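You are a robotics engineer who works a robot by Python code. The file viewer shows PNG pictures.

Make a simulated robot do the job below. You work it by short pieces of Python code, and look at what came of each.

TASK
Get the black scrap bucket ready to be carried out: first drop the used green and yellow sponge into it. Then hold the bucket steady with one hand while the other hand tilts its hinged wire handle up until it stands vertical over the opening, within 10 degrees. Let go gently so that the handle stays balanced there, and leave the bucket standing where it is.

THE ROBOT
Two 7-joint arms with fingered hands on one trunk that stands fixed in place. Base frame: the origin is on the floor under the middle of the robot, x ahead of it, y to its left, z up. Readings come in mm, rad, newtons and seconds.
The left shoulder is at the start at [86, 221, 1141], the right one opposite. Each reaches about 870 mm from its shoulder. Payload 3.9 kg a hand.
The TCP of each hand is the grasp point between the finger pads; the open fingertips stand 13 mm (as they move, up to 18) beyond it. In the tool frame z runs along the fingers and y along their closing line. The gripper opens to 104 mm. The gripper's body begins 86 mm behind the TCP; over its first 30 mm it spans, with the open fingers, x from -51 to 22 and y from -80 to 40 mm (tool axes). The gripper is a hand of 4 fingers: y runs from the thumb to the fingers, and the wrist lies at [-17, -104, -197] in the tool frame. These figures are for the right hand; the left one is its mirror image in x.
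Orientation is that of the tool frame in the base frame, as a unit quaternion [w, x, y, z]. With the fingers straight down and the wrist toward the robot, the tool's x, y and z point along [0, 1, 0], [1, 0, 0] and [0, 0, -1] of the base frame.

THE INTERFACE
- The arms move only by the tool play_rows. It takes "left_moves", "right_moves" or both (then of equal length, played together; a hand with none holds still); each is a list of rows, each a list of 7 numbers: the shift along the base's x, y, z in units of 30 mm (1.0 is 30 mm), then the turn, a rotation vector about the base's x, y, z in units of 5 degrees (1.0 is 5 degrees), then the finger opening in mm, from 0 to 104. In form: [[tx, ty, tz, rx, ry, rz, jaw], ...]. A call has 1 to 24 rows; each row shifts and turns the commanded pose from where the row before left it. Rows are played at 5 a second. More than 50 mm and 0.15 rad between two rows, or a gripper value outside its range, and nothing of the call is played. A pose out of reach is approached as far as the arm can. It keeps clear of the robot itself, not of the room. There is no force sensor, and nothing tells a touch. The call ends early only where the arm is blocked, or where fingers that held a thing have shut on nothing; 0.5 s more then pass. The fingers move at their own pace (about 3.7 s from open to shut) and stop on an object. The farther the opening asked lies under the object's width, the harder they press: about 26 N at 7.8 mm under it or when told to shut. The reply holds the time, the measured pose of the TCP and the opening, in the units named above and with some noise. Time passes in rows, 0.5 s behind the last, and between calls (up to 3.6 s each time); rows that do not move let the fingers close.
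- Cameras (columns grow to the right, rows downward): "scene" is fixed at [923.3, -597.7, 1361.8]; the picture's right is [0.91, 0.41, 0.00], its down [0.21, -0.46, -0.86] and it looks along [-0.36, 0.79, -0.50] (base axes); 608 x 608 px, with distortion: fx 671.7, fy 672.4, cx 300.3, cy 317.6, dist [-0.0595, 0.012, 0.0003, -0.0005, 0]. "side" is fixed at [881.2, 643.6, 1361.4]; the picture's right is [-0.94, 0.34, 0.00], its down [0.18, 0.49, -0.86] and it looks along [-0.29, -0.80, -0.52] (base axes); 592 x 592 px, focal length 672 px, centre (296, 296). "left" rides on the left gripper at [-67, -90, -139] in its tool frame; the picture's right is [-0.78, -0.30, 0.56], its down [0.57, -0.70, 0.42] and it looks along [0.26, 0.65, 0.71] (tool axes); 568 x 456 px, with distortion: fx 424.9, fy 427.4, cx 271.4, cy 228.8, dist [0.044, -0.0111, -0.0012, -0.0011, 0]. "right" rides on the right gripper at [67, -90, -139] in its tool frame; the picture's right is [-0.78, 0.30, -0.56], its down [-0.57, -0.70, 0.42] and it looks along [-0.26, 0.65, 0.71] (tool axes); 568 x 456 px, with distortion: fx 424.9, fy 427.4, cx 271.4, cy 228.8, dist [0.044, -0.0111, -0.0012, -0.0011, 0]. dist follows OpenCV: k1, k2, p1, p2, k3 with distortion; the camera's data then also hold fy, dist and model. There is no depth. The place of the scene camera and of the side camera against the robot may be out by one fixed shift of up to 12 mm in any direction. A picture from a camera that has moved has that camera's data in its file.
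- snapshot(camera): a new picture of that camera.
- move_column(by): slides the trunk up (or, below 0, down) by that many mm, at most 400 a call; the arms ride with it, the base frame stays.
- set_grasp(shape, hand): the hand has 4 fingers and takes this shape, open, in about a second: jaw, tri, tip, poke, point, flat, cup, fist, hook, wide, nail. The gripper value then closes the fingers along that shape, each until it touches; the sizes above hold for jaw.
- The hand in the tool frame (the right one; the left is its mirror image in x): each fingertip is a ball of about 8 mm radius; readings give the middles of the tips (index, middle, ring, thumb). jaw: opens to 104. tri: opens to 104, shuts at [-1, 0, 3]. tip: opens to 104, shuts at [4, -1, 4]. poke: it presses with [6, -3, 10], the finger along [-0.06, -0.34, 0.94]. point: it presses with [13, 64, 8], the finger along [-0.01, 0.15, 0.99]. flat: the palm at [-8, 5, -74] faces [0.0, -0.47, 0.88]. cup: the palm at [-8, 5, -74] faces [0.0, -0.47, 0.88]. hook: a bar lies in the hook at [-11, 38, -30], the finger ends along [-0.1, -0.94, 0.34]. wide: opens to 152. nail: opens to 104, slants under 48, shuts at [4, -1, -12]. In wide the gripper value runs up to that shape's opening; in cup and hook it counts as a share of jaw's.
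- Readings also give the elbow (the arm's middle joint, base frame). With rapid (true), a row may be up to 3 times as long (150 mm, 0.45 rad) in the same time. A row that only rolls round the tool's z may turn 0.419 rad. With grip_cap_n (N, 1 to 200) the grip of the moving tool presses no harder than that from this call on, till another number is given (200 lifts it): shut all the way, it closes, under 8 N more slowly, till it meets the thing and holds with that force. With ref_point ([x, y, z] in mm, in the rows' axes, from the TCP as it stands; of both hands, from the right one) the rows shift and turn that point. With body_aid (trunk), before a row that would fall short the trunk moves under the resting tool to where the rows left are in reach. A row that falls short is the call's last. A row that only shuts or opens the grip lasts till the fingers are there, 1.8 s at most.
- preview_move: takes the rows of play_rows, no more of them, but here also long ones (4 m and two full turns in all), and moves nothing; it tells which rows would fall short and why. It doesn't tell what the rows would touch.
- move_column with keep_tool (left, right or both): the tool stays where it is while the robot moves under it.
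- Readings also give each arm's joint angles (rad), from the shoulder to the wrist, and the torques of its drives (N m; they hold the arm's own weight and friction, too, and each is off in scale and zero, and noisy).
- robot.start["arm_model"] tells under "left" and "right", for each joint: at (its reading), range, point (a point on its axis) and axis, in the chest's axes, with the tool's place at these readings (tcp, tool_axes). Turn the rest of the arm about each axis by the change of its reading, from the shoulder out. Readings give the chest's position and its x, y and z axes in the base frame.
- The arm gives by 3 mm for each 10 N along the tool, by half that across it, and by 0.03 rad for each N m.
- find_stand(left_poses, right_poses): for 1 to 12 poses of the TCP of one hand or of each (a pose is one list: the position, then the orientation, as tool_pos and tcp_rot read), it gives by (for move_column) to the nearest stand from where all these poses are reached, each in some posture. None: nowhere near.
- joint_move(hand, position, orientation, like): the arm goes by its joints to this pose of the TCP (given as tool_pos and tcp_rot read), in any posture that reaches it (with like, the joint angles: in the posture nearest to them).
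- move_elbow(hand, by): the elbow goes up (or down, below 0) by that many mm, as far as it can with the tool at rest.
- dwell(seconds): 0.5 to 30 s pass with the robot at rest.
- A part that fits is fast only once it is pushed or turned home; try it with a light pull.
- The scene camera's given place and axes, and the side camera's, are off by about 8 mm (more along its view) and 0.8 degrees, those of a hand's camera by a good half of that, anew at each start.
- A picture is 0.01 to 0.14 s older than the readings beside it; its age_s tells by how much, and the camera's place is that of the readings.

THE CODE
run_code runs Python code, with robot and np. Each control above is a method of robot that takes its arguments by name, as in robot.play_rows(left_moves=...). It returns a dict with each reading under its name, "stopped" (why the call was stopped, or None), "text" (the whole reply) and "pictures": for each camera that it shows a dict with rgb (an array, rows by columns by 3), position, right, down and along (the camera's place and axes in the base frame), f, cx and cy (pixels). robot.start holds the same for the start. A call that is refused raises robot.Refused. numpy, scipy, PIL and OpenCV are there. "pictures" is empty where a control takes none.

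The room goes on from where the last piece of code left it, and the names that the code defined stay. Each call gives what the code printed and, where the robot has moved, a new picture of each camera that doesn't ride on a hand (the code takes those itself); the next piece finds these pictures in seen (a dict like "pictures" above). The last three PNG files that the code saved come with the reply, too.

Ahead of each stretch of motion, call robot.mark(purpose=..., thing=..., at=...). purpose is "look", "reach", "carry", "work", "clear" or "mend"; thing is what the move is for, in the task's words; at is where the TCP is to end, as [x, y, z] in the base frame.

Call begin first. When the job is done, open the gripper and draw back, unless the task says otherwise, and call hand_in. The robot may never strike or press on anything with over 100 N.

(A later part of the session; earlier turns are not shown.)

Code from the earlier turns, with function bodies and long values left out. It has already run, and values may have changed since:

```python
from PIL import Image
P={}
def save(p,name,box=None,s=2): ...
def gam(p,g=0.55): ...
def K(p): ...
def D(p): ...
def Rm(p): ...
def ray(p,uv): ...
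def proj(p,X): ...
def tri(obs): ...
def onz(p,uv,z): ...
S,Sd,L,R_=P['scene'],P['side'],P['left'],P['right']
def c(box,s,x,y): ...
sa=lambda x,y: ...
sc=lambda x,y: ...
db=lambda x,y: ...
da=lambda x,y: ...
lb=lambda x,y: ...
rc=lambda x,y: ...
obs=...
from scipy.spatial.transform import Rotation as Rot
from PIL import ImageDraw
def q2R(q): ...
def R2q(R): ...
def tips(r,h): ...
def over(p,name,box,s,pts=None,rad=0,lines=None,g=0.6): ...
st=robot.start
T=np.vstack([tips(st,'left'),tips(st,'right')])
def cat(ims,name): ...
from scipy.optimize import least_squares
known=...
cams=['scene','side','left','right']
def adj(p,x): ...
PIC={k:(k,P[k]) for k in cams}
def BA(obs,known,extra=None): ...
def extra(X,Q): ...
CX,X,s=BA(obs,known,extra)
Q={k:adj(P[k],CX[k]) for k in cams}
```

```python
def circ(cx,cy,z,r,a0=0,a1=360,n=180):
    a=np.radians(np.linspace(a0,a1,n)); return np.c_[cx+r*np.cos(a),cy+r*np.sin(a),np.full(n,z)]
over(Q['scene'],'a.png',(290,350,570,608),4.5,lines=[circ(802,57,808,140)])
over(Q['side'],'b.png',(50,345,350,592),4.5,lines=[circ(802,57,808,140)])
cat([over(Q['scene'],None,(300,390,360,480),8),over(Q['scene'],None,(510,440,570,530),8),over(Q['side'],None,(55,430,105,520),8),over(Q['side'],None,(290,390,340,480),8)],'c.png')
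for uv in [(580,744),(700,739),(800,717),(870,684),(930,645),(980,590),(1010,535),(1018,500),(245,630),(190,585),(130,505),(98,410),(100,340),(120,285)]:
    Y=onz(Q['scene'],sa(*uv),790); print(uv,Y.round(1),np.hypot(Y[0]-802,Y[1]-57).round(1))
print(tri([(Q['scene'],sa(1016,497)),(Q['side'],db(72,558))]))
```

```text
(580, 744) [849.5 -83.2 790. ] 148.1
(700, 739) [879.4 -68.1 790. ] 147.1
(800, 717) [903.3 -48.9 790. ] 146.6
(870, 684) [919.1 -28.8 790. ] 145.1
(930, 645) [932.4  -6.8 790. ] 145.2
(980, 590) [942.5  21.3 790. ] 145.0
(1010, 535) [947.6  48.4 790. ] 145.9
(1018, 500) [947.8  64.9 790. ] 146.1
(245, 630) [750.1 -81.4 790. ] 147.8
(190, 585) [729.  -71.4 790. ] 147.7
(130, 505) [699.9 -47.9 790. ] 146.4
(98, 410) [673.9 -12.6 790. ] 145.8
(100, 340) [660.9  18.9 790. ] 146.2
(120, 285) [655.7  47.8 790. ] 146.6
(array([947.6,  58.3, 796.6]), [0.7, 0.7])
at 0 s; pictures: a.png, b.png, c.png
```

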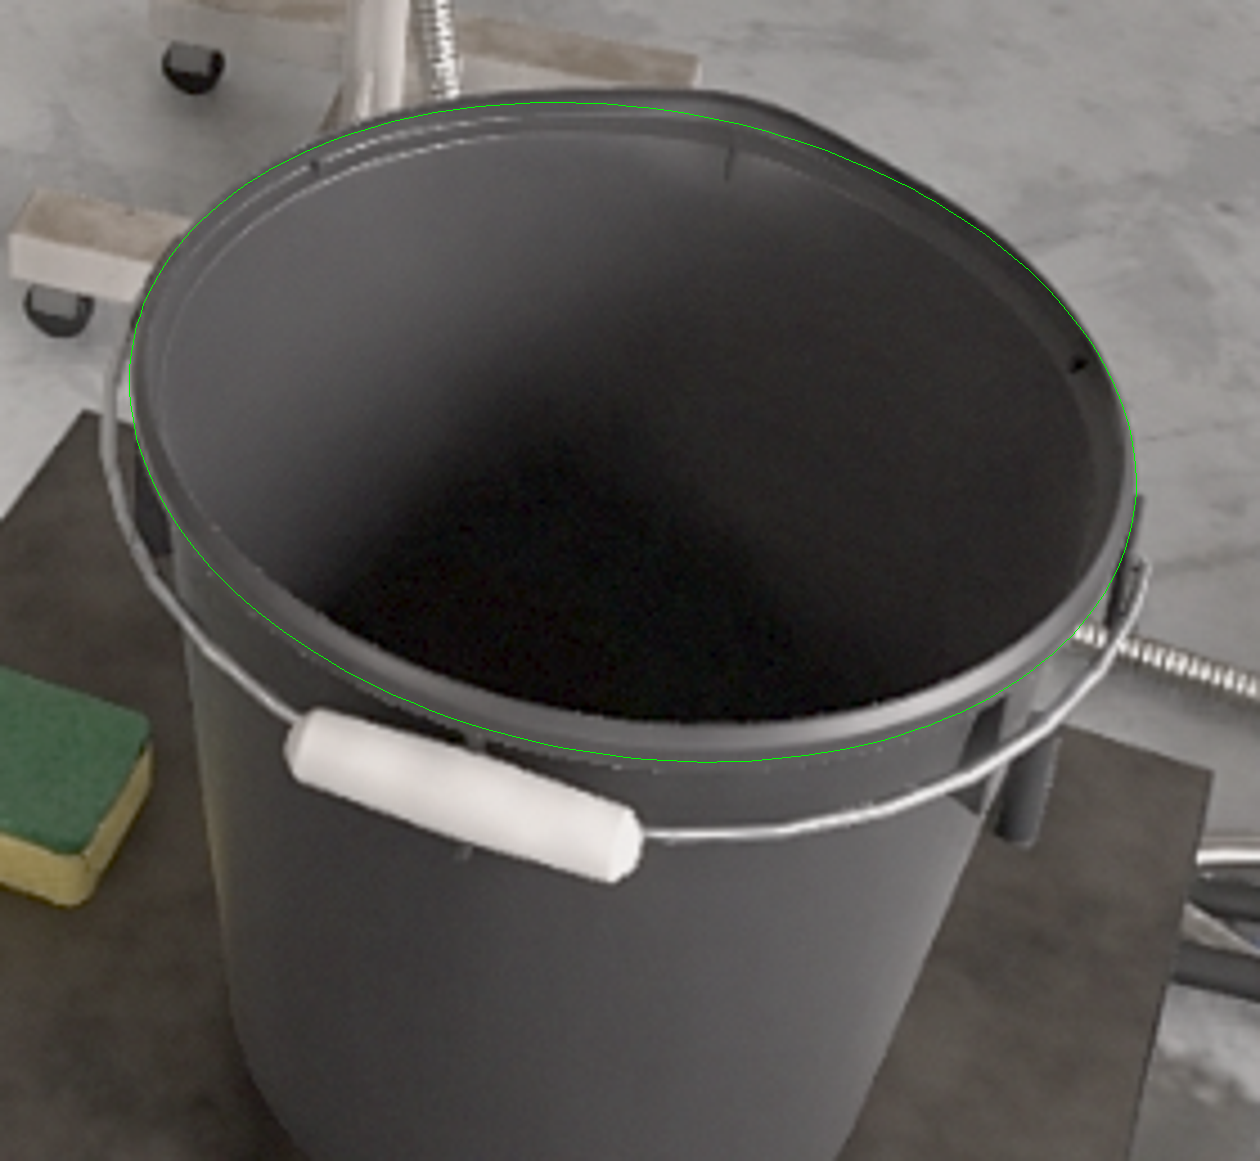

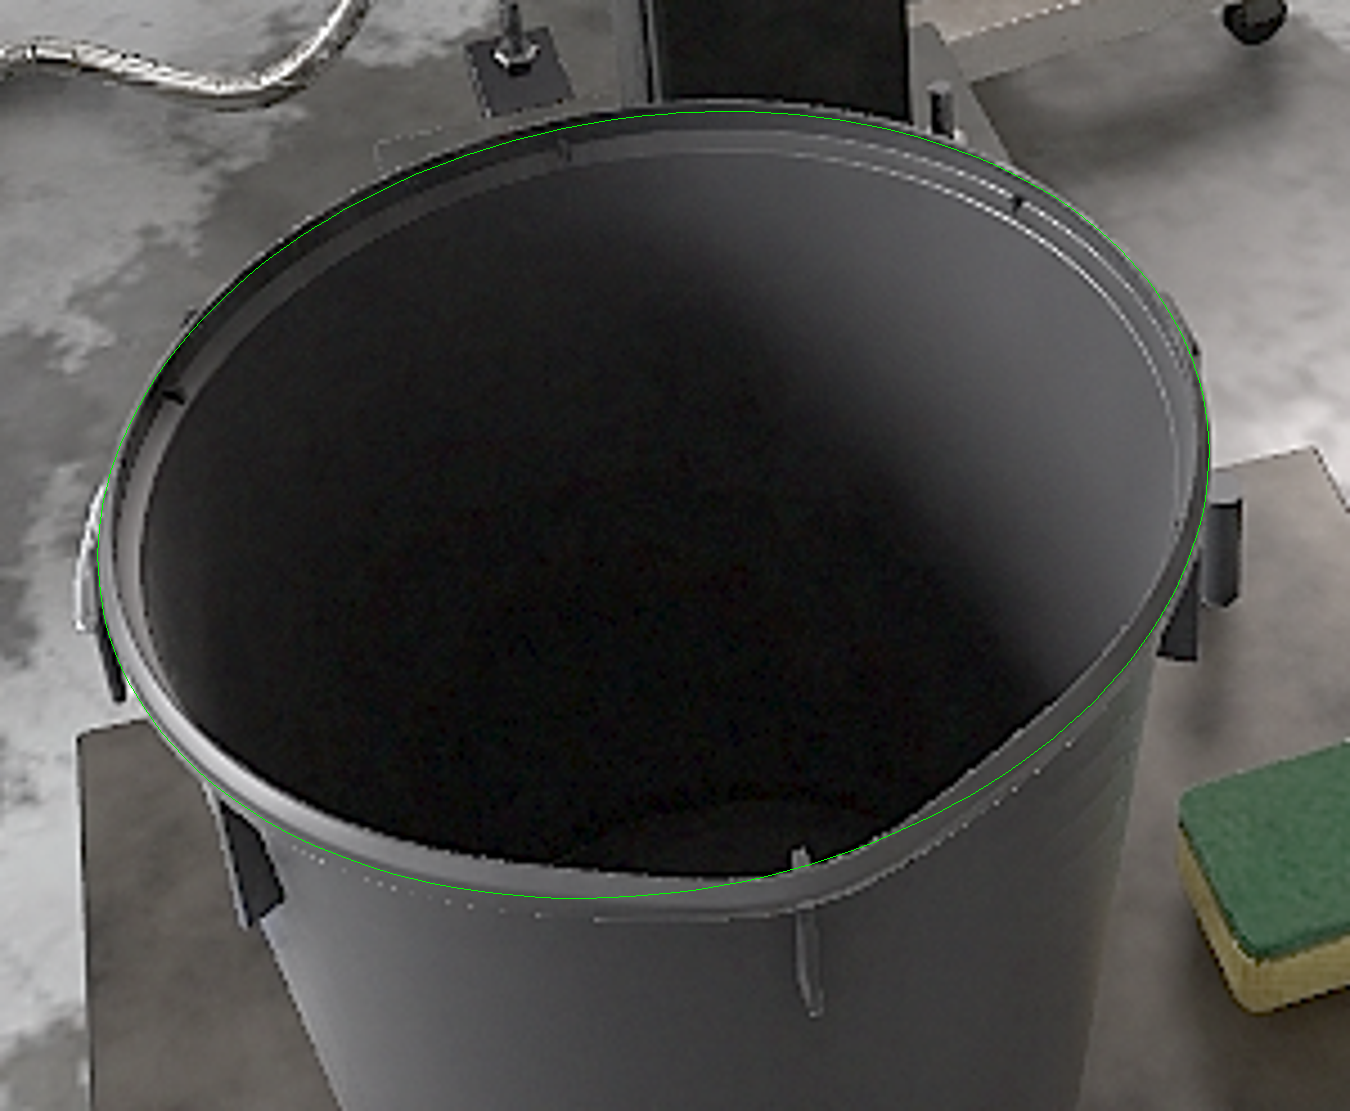

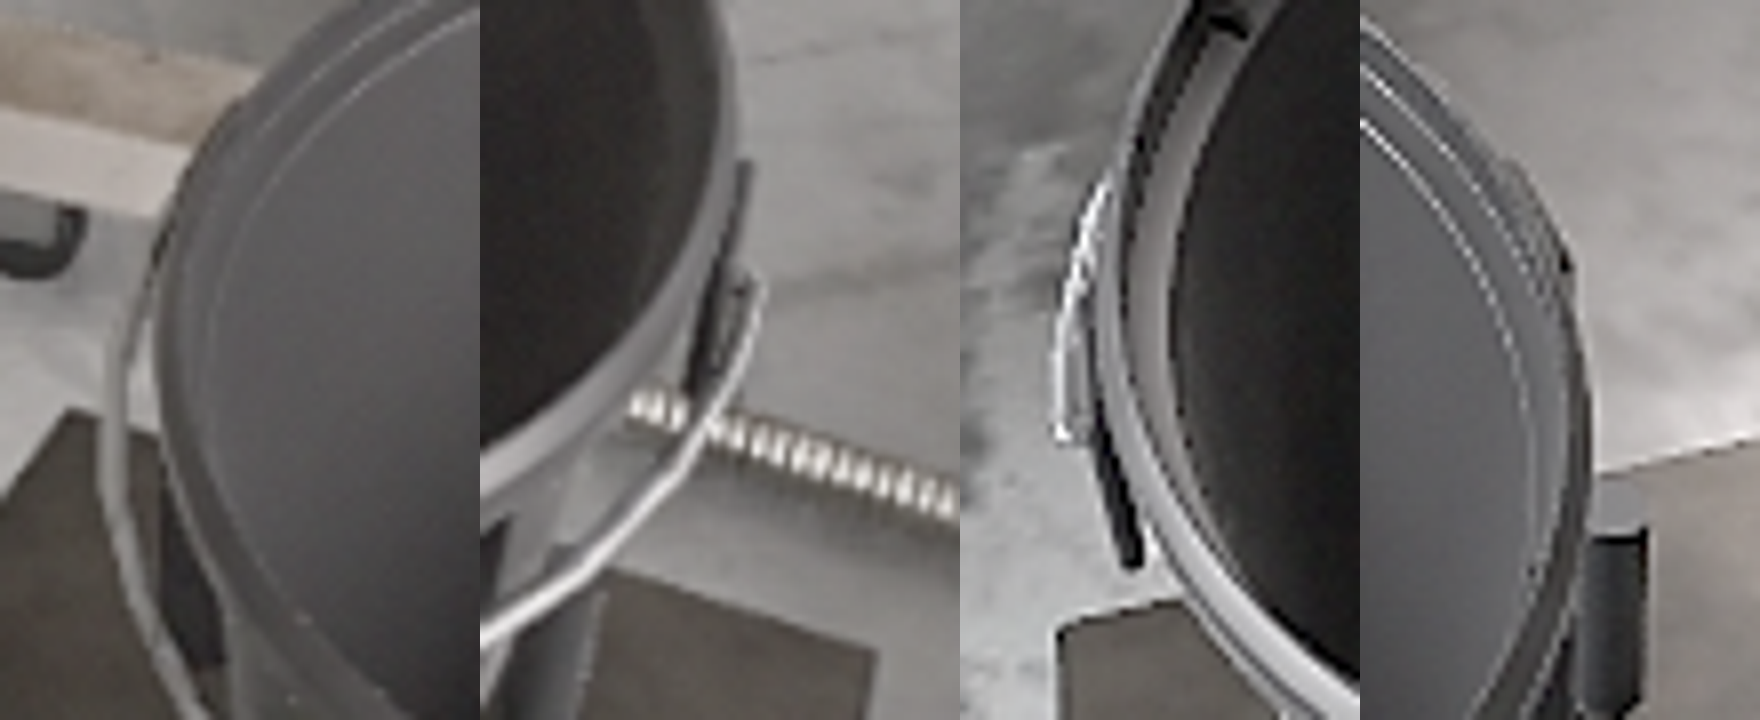

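```python
print('pedestal foot',onz(Q['side'],(164,358),15).round(), 'stand R wheels',onz(Q['side'],(329,353),0).round(),onz(Q['side'],(289,309),0).round())
print('stand L wheels',onz(Q['scene'],(302,422),0).round(),onz(Q['scene'],(333,369),0).round())
print('pin2',onz(Q['left'],lb(478,1064),599).round())
def RL(yawdeg,tilt=0):
    # left hand, fingers down, tool y pointing at base azimuth yaw; then pitched so that the fingers point forward by tilt
    a=np.radians(yawdeg); y=np.array([np.cos(a),np.sin(a),0]); z=np.array([0,0,-1.]); R=np.c_[np.cross(y,z),y,z]
    return Rot.from_rotvec([0,-np.radians(tilt),0]).as_matrix()@R
PIV=np.array([802,57.3,796.]); GR=np.array([778,-90.,790.])
def Rx(d): return Rot.from_rotvec([np.radians(d),0,0]).as_matrix()
def RH(psi,th=0):
    a=np.radians(psi); z=np.array([np.sin(a),np.cos(a),0]); y=np.array([0,0,1.]); return Rx(-th)@np.c_[np.cross(y,z),y,z]
def hpose(psi,th,off=np.array([4,-1,4.])):
    R=RH(psi,th); g=PIV+Rx(-th)@(GR-PIV); return g-R@off,R
AM=robot.start['arm_model']
def FK(h,q):
    m=AM[h]; R=np.eye(3); t=np.zeros(3); pts=[]
    for i in range(7):
        p=np.array(m['point'][i]);a=np.array(m['axis'][i]);a/=np.linalg.norm(a)
        pts.append(R@p+t)
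        Ri=Rot.from_rotvec(a*(q[i]-m['at'][i])).as_matrix()
        t=R@(p-Ri@p)+t; R=R@Ri
    return R@np.array(m['tcp'])+t,R@np.array(m['tool_axes']).T,np.array(pts)
def IK(h,p,R,q0,cz):
    rg=np.array(AM[h]['range']); q0=np.clip(q0,rg[:,0]+1e-3,rg[:,1]-1e-3)
    def f(q):
        a,b,_=FK(h,q); return np.r_[a+[0,0,cz]-p,200*Rot.from_matrix(b@R.T).as_rotvec(),1.0*(q-q0)]
    s=least_squares(f,q0,bounds=(rg[:,0],rg[:,1])); return s.x,np.linalg.norm(s.fun[:6])
from scipy.spatial.transform import Slerp
def track(h,poses,q,cz,n=6):
    for (p0,R0),(p1,R1) in zip(poses[:-1],poses[1:]):
        sl=Slerp([0,1],Rot.from_matrix([R0,R1]));em=0
        for u in np.linspace(0,1,n+1)[1:]:
            q,e=IK(h,np.array(p0)*(1-u)+np.array(p1)*u,sl(u).as_matrix(),q,cz);em=max(e,em)
        print(h,np.round(p1),q.round(2),round(em,1),'elbow',(FK(h,q)[2][3]+[0,0,cz]).round())
    return q
by=-200
for psi in (45,55,65):
    print(psi)
    track('right',[(np.array(st['right_tool_pos'])+[0,0,by],q2R(st['right_tcp_rot']))]+[hpose(psi,t) for t in (0,30,60,92)],np.array(st['right_joint angles']),1134+by)
lp=[(np.array(st['left_tool_pos'])+[0,0,by],q2R(st['left_tcp_rot'])),([560,70,740],RL(-90,12)),([594,58,571],RL(-90,12)),([570,70,860],RL(-80,20)),([780,65,830],RL(-60,30)),([732,169,860],RL(-58,0)),([732,169,800],RL(-58,0))]
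track('left',lp,np.array(st['left_joint angles']),1134+by)
print(robot.find_stand(left_poses=[list(map(float,p))+R2q(R) for p,R in lp[1:]],right_poses=[list(map(float,hpose(55,t)[0]))+R2q(hpose(55,t)[1]) for t in (0,30,60,92)]))
```

```text
pedestal foot [  693. -1225.    15.] stand R wheels [  155. -1078.     0.] [  190. -1392.     0.]
stand L wheels [233. 921.   0.] [ 211. 1237.    0.]
pin2 [601. 202. 599.]
45
right [778. -96. 791.] [ 0.83  0.4  -0.76  0.75  0.47  1.01  0.51] 0.0 elbow [ 313. -283.  772.]
right [778. -78. 868.] [ 0.95  0.75 -0.9   1.14  0.22  0.56  0.64] 0.0 elbow [ 318. -363.  838.]
right [778. -24. 926.] [ 1.5   0.9  -1.45  1.15 -0.04  0.42  1.05] 0.0 elbow [ 346. -354.  978.]
right [778.  58. 949.] [ 2.    0.53 -2.05  0.76 -0.26  0.65  1.47] 0.0 elbow [ 356. -220. 1076.]
55
right [777. -96. 791.] [ 0.67  0.27 -0.42  0.93  0.2   0.8   0.39] 0.0 elbow [ 282. -263.  731.]
right [777. -78. 868.] [ 0.78  0.61 -0.62  1.24 -0.03  0.4   0.56] 0.0 elbow [ 299. -344.  786.]
right [777. -23. 926.] [ 1.34  0.91 -1.25  1.29 -0.17  0.21  0.93] 0.0 elbow [ 339. -368.  944.]
right [777.  58. 949.] [ 2.03  0.63 -2.06  1.01 -0.28  0.37  1.38] 0.0 elbow [ 347. -247. 1091.]
65
right [776. -95. 791.] [ 0.58  0.04 -0.11  1.01 -0.11  0.69  0.31] 0.0 elbow [ 259. -212.  708.]
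right [776. -77. 868.] [ 0.66  0.39 -0.38  1.28 -0.35  0.32  0.51] 0.0 elbow [ 281. -299.  740.]
right [776. -23. 926.] [ 1.16  0.84 -1.03  1.35 -0.38  0.07  0.87] 0.0 elbow [ 334. -368.  897.]
right [776.  58. 949.] [ 2.02  0.7  -2.05  1.19 -0.24  0.11  1.21] 0.0 elbow [ 343. -266. 1092.]
left [560  70 740] [ 0.7   0.65 -0.42  1.94  1.29 -1.49 -0.67] 0.0 elbow [281. 363. 780.]
left [594  58 571] [ 0.6   0.52 -0.61  1.61  1.15 -1.21 -0.94] 0.0 elbow [262. 333. 739.]
left [570  70 860] [ 0.84  0.67 -0.32  2.04  1.23 -1.55 -0.43] 0.0 elbow [307. 361. 815.]
left [780  65 830] [ 1.06  0.47 -0.46  1.32  0.92 -1.05 -0.55] 0.0 elbow [351. 288. 842.]
left [732 169 860] [ 1.29  0.57 -0.36  0.97  1.25 -1.57 -0.56] 0.0 elbow [368. 298. 919.]
left [732 169 800] [ 1.17  0.56 -0.37  1.04  1.23 -1.5  -0.58] 0.0 elbow [359. 306. 884.]
{'stopped': None, 'text': 'by: None', 'by': None, 'pictures': {}}
at 0 s; pictures: scene, side
```

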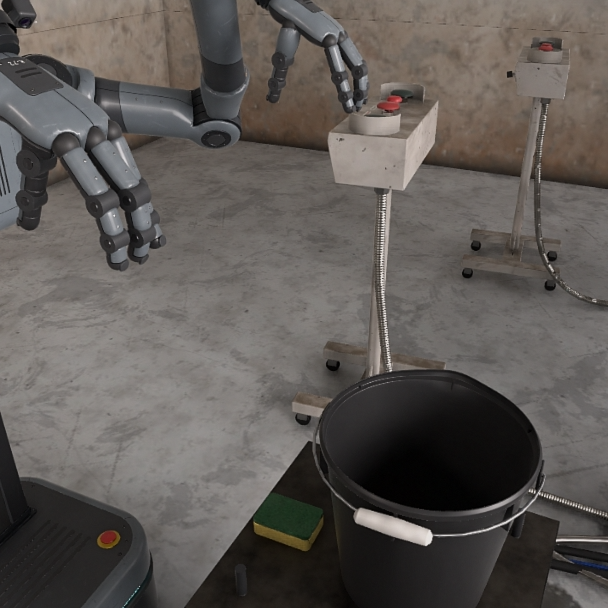

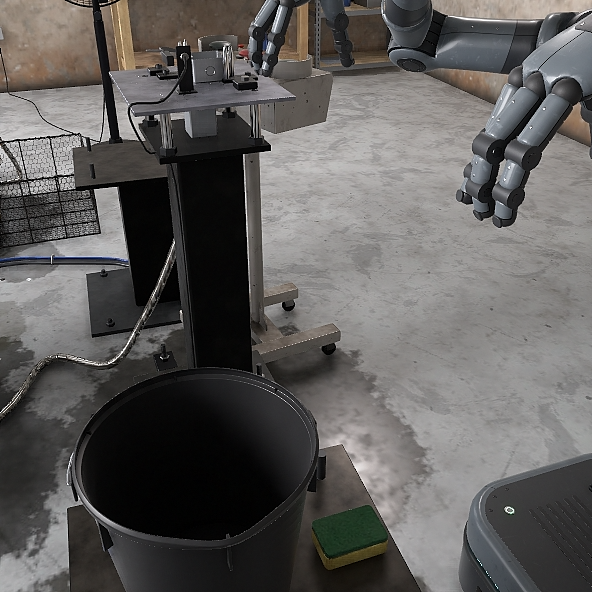

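```python
def pl(p,R): return list(map(float,p))+R2q(R)
for p,R in lp[1:]: print('L',p,robot.find_stand(left_poses=[pl(p,R)])['text'])
for psi in (45,55,65):
    print(psi,[robot.find_stand(right_poses=[pl(*hpose(psi,t))])['by'] for t in (0,30,60,92)],robot.find_stand(right_poses=[pl(*hpose(psi,t)) for t in (0,30,60,92)])['by'])
print(robot.find_stand(left_poses=[pl(p,R) for p,R in lp[1:]])['text'])
```

```text
L [560, 70, 740] by: 0.0
L [594, 58, 571] by: -200.0
L [570, 70, 860] by: 0.0
L [780, 65, 830] by: -100.0
L [732, 169, 860] by: -100.0
L [732, 169, 800] by: -100.0
45 [-400.0, -300.0, -100.0, 0.0] None
55 [-400.0, -300.0, -100.0, 0.0] -200.0
65 [-400.0, -300.0, -200.0, -100.0] -200.0
by: -100.0
at 0 s; pictures: scene, side
```

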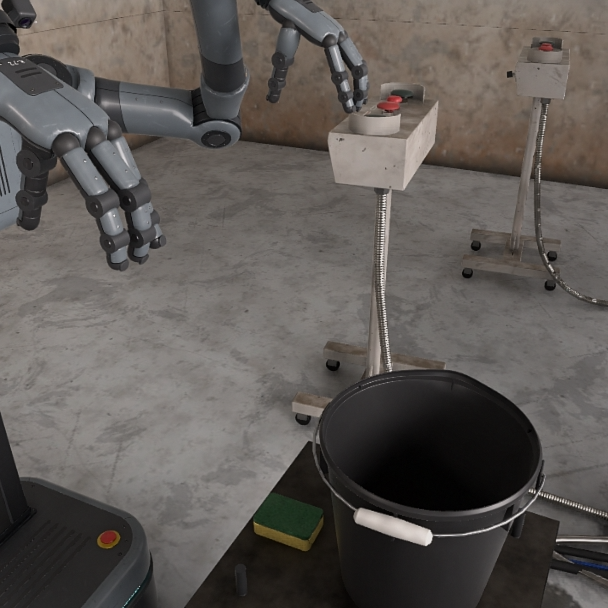

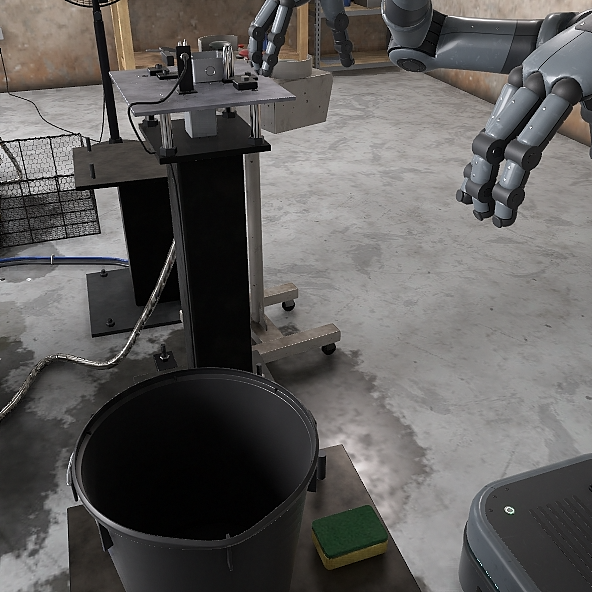

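```python
rp=[pl(*hpose(60,t)) for t in (0,92)]
for p,R in lp[1:]: print('L',p,robot.find_stand(left_poses=[pl(p,R)]*2,right_poses=rp)['text'])
def rim(a,r,z): return np.array([802+r*np.cos(np.radians(a)),57+r*np.sin(np.radians(a)),z])
for a,t in [(122,10),(130,0),(130,10)]:
    print(a,t,robot.find_stand(left_poses=[pl(rim(a,132,z),RL(a-180,t)) for z in (800,850)],right_poses=rp)['text'])
```

```text
L [560, 70, 740] by: -200.0
L [594, 58, 571] by: -300.0
L [570, 70, 860] by: -200.0
L [780, 65, 830] by: -200.0
L [732, 169, 860] by: None
L [732, 169, 800] by: -200.0
122 10 by: -200.0
130 0 by: -200.0
130 10 by: -200.0
at 0 s; pictures: scene, side
```

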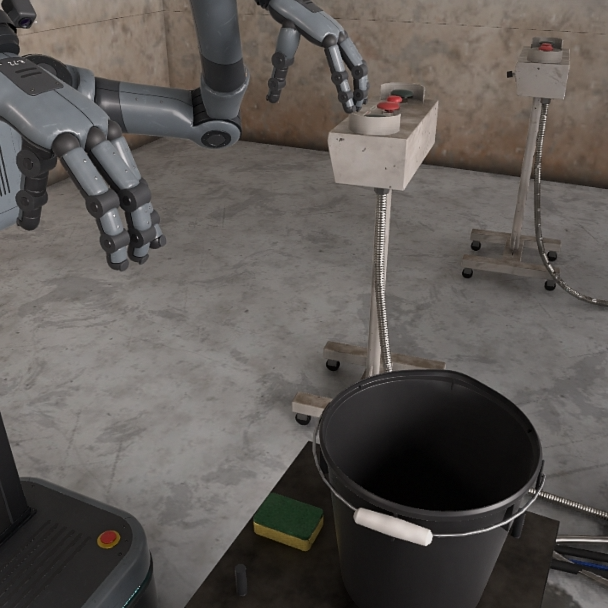

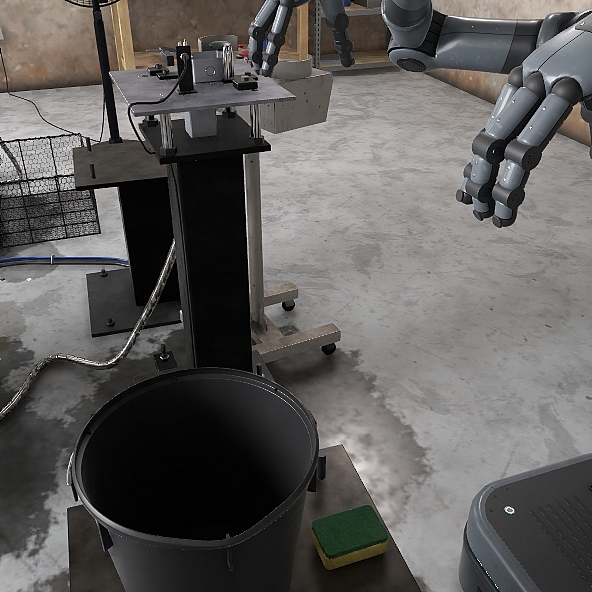

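```python
from scipy.interpolate import PchipInterpolator, CubicSpline
robot.mark(purpose='reach',thing='green and yellow sponge',at=[594,58,571])
r=robot.move_column(by=-200)
print(r['text'])
CMD={h:(np.array(r[h+'_tool_pos'],float),q2R(r[h+'_tcp_rot'])) for h in('left','right')}
def ease(n,a=0.25):
    t=np.linspace(0,1,n*20+1); v=np.minimum(1,np.minimum(t,1-t)/a)+0.03; s=np.r_[0,np.cumsum((v[1:]+v[:-1])/2)]; return (s/s[-1])[20::20]
def path(start,wps,n,a=0.25):
    ps=[start]+[(np.array(p,float),R) for p,R in wps]
    d=[0]
    for (p0,R0),(p1,R1) in zip(ps[:-1],ps[1:]):
        d.append(d[-1]+max(np.linalg.norm(p1-p0),250*Rot.from_matrix(R1@R0.T).magnitude(),1e-3))
    d=np.array(d)/d[-1]
    f=PchipInterpolator(d,np.array([p for p,_ in ps]))
    Rr=ps[-1][1]
    g=PchipInterpolator(d,np.array([Rot.from_matrix(R@Rr.T).as_rotvec() for _,R in ps]))
    return [(f(u),Rot.from_rotvec(g(u)).as_matrix()@Rr) for u in ease(n,a)]
def torows(start,poses,jaw):
    rows=[];p0,R0=start
    jaw=np.broadcast_to(jaw,(len(poses),))
    for (p,R),j in zip(poses,jaw):
        rows.append([*map(float,(p-p0)/30),*map(float,np.degrees(Rot.from_matrix(R@R0.T).as_rotvec())/5),float(j)]);p0,R0=p,R
    a=np.array(rows);print('max step',(np.linalg.norm(a[:,:3],axis=1).max()*30).round(1),'mm',np.radians(np.linalg.norm(a[:,3:6],axis=1).max()*5).round(3),'rad')
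    return rows
def show(r,hs=('left','right')):
    print('t',r['t'],'stopped',r['stopped'],'chest',r['chest position'])
    for h in hs:
        print(h,r[h+'_tool_pos'],'err',(np.array(r[h+'_tool_pos'])-CMD[h][0]).round(1),np.degrees(Rot.from_matrix(q2R(r[h+'_tcp_rot'])@CMD[h][1].T).as_rotvec()).round(1),'w',r[h+'_grip_width'],'\n  tips',r[h+'_fingertips'],'\n  q',r[h+'_joint angles'],'tau',r[h+'_joint torques'],'elbow',r[h+'_elbow'])
def go(left=None,right=None,**kw):
    a={}
    for h,v in(('left',left),('right',right)):
        if v: a[h+'_moves']=torows(CMD[h],*v)
    r=robot.play_rows(**a,**kw)
    for h,v in(('left',left),('right',right)):
        if v: CMD[h]=v[0][-1]
    show(r); return r
Rs=RL(-90,12); ps=np.array([594,58,571.])
pa=path(CMD['left'],[([548,110,800],RL(-70,9)),(ps-75*Rs[:,2],Rs)],20)
for p,R in pa: print(p.round(), (p+R@[51,75,0]).round(), (p+R@[-25,75,0]).round())
print(robot.preview_move(left_moves=torows(CMD['left'],pa+[(ps,Rs)],94))['text'])
```

```text
t: 3.1
left_tool_pos: [550.4, 256.6, 963.9]
left_tcp_rot: [0.0, 0.707, 0.707, 0.001]
left_grip_width: 103.9
left_shape: jaw
left_fingertips: [[-12.1, 58.9, 3.5], [10.7, 59.8, 3.2], [35.2, 59.7, -0.3], [-0.7, -60.2, 0.9]]
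left_joint angles: [0.929, 0.948, -0.113, 2.051, 1.035, -2.011, 0.733]
left_joint torques: [14.57, 7.03, 5.78, 1.34, -0.83, 0.62, 0.02]
left_elbow: [291.2, 421.4, 880.3]
right_tool_pos: [561.0, -228.6, 957.4]
right_tcp_rot: [0.0, 0.707, 0.707, -0.001]
right_grip_width: 103.7
right_shape: jaw
right_fingertips: [[12.8, 59.2, 3.3], [-11.1, 60.8, 3.4], [-35.0, 60.7, 0.6], [-1.0, -59.8, 0.9]]
right_joint angles: [1.037, 1.155, -0.354, 2.053, 1.201, -1.799, 0.876]
right_joint torques: [13.75, 6.49, 7.09, -0.34, -1.2, 0.64, 0.06]
right_elbow: [273.5, -445.5, 930.9]
trunk travel left (down, up): [-386.0, 554.0]
chest position: [-0.7, -0.6, 932.1]
chest axes: [[1.0, 0.0, 0.0001], [0.0, 1.0, 0.0001], [-0.0001, -0.0001, 1.0]]
[550. 254. 963.] [626. 304. 963.] [625. 228. 963.]
[550. 249. 960.] [629. 294. 961.] [623. 218. 960.]
[550. 239. 955.] [632. 278. 957.] [620. 203. 956.]
[549. 227. 947.] [635. 257. 950.] [615. 183. 948.]
[549. 212. 935.] [638. 230. 940.] [609. 160. 937.]
[549. 196. 920.] [639. 201. 927.] [600. 136. 923.]
[548. 180. 904.] [639. 174. 912.] [592. 114. 907.]
[548. 165. 886.] [637. 148. 895.] [583.  94. 889.]
[548. 151. 867.] [634. 124. 877.] [575.  77. 870.]
[548. 138. 848.] [630. 101. 858.] [566.  61. 849.]
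[548. 125. 827.] [626.  80. 838.] [559.  47. 828.]
[548. 113. 805.] [622.  61. 817.] [552.  34. 806.]
[549. 101. 782.] [618.  44. 794.] [546.  22. 782.]
[553.  91. 756.] [617.  28. 768.] [544.  12. 755.]
[559.  81. 727.] [619.  14. 739.] [545.   3. 725.]
[565.  72. 699.] [621.   2. 711.] [547.  -5. 696.]
[571.  66. 676.] [624.  -7. 687.] [550. -10. 672.]
[575.  62. 659.] [626. -12. 670.] [552. -14. 655.]
[577.  59. 649.] [628. -16. 659.] [553. -16. 644.]
[578.  58. 644.] [628. -17. 655.] [554. -17. 639.]
max step 75.0 mm 0.141 rad
every row is in reach
left fingertips at the last pose, as now bent (base frame): [[582.0, -2.0, 565.0], [605.0, -3.0, 569.0], [627.0, -3.0, 578.0], [593.0, 117.0, 570.0]]
at 3 s; pictures: scene, side
```

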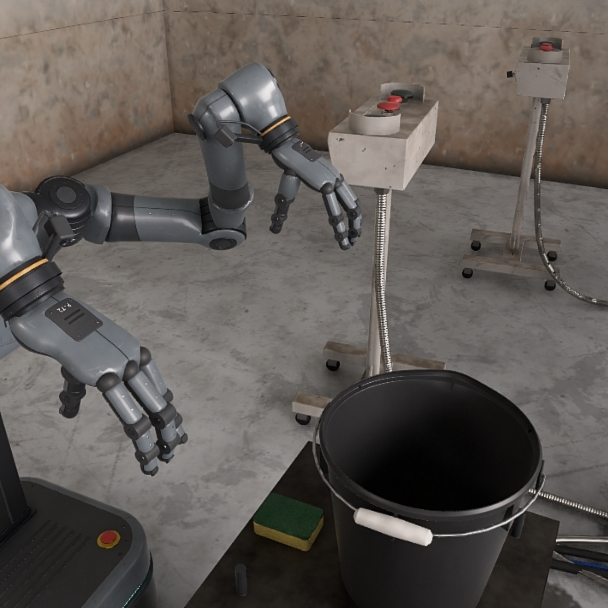

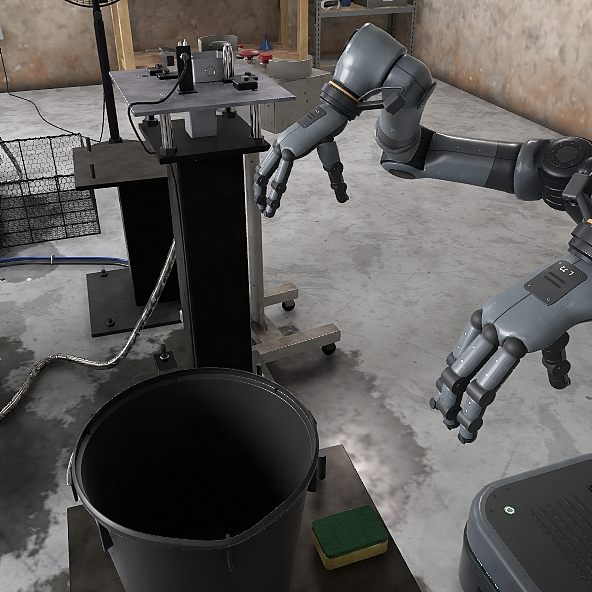

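```python
r1=r; seen1=dict(seen)
P1={h:robot.snapshot(camera=h)['pictures'][h] for h in('left','right')}
robot.mark(purpose='reach',thing='green and yellow sponge',at=[594,58,571])
r=go(left=(pa,np.r_[[104]*8,[94]*12]))
def snap(cn): 
    return adj(robot.snapshot(camera=cn)['pictures'][cn],CX[cn])
spq=np.array([X[k] for k in('sp_nl','sp_fl','sp_fr','sp_nr','sp_nl')])
l=snap('left');s1=snap('scene');s2=snap('side')
T=np.vstack([tips(r,'left'),tips(r,'right')])
over(l,'a.png',(0,0,568,456),2,T[:4],8,[spq])
cat([over(s1,None,(180,330,400,608),3.5,T,8),over(s2,None,(260,330,480,592),3.5,T,8)],'b.png')
```

```text
max step 31.2 mm 0.141 rad
t 7.5 stopped None chest [0.3, -1.9, 934.6]
left [577.1, 56.7, 643.7] err [-1.3 -1.3 -0.7] [-0.   0.1  0.2] w 95.2 
  tips [[-11.5, 53.8, 3.6], [11.2, 55.3, 3.9], [33.8, 55.1, 0.6], [0.0, -54.5, 3.8]] 
  q [0.675, 0.682, -0.637, 1.81, 1.255, -1.239, -0.757] tau [15.71, 3.68, 7.16, 5.31, -0.51, 0.69, 0.03] elbow [271.8, 367.6, 774.7]
right [562.1, -228.5, 957.5] err [1.1 0.1 0.1] [0. 0. 0.] w 103.7 
  tips [[12.8, 59.2, 3.3], [-11.1, 60.8, 3.4], [-35.0, 60.7, 0.6], [-1.0, -59.8, 0.9]] 
  q [1.031, 1.155, -0.354, 2.056, 1.199, -1.796, 0.878] tau [13.97, 6.15, 7.18, -0.56, -1.1, 0.51, 0.04] elbow [272.2, -445.8, 932.1]
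at 8 s; pictures: scene, side, a.png, b.png
```

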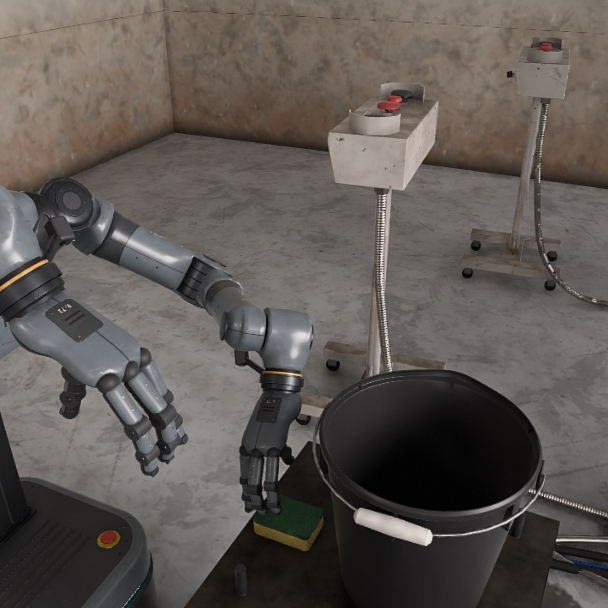

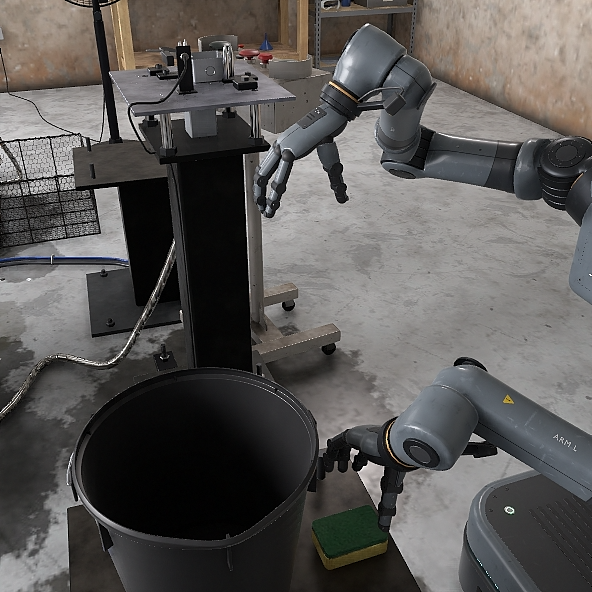

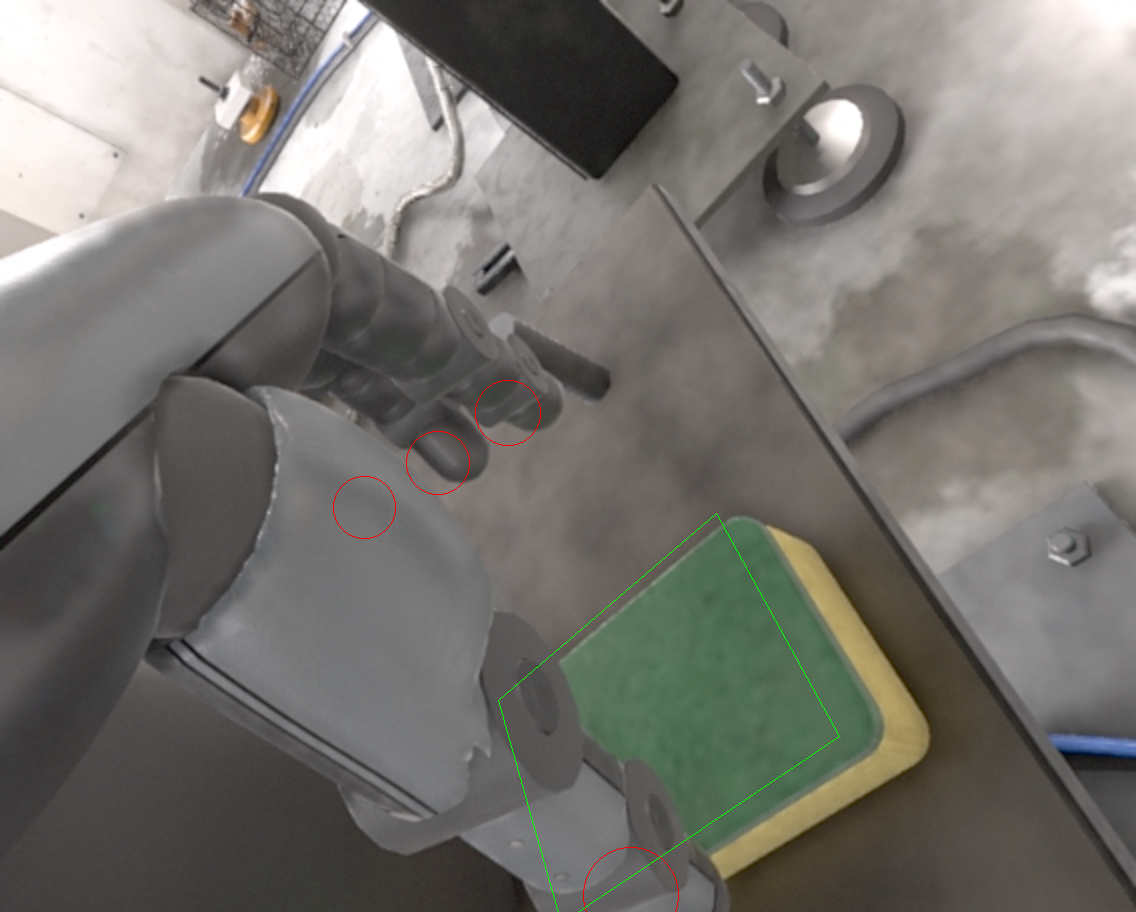

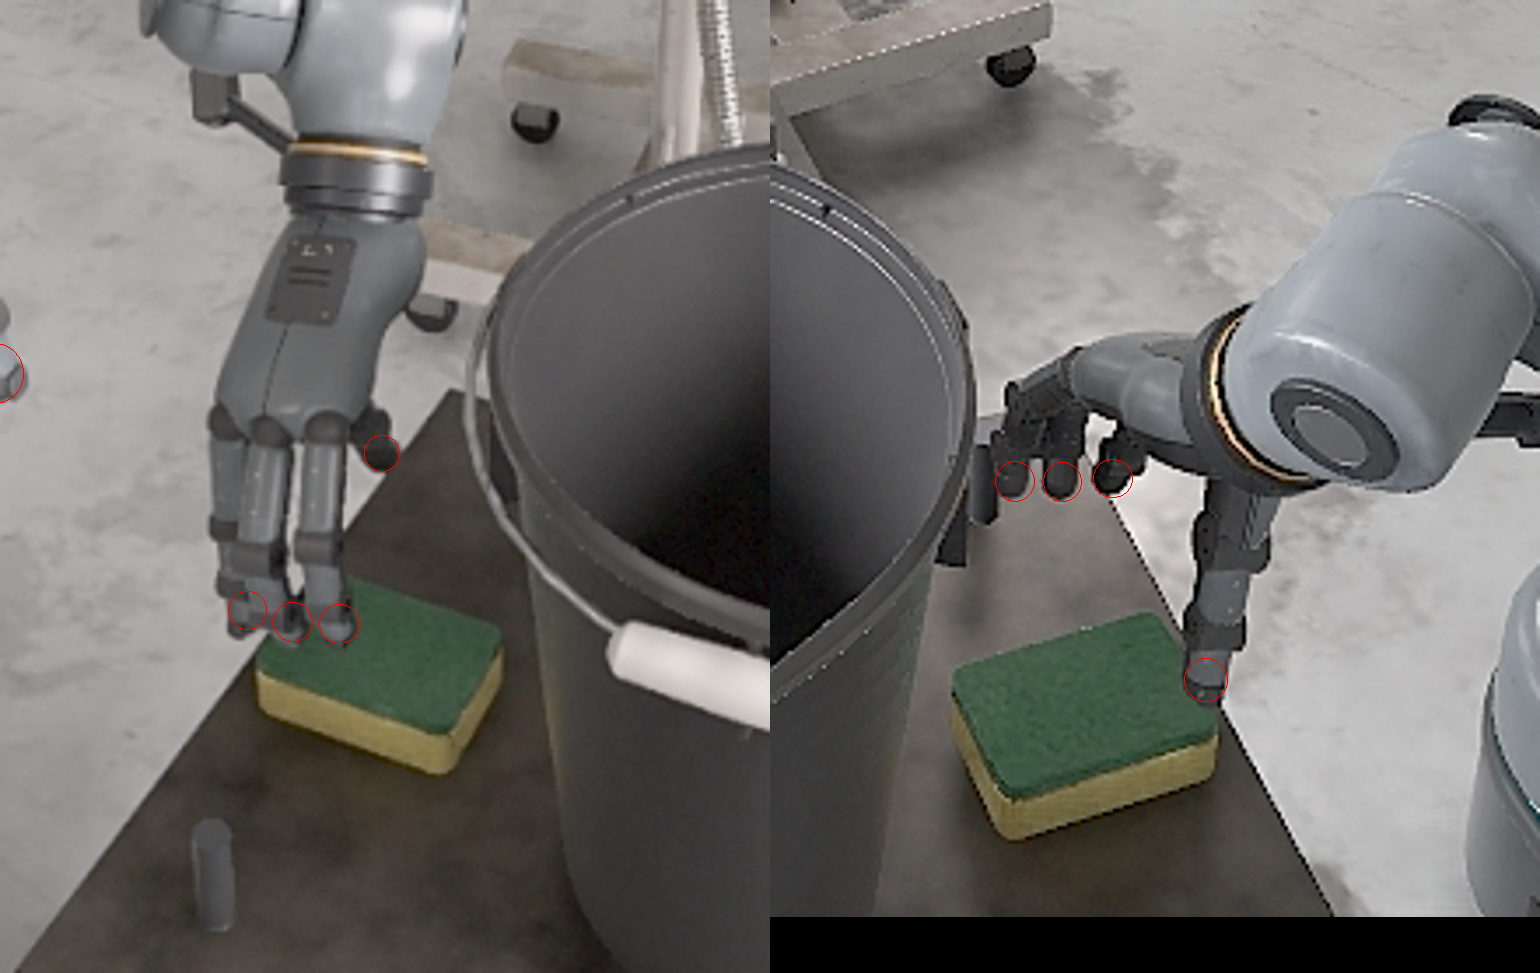

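```python
r2=r; T2=T.copy()
P2={k:robot.snapshot(camera=k)['pictures'][k] for k in cams}
T1=np.vstack([tips(r1,'left'),tips(r1,'right')])
over(adj(P1['left'],CX['left']),'a.png',(0,0,568,456),2.5,list(T1[:4]),8,[circ(802,57,815,137)])
over(adj(P1['right'],CX['right']),'b.png',(0,0,568,456),2.5,list(T1[4:])+[X['gripN'],X['gripF']],8,[circ(802,57,815,137)])
cat([over(adj(seen1['scene'],CX['scene']),None,(40,370,200,490),5,T1,8),over(adj(seen1['side'],CX['side']),None,(420,340,580,460),5,T1,8)],'c.png')
```

```text
at 8 s; pictures: a.png, b.png, c.png
```

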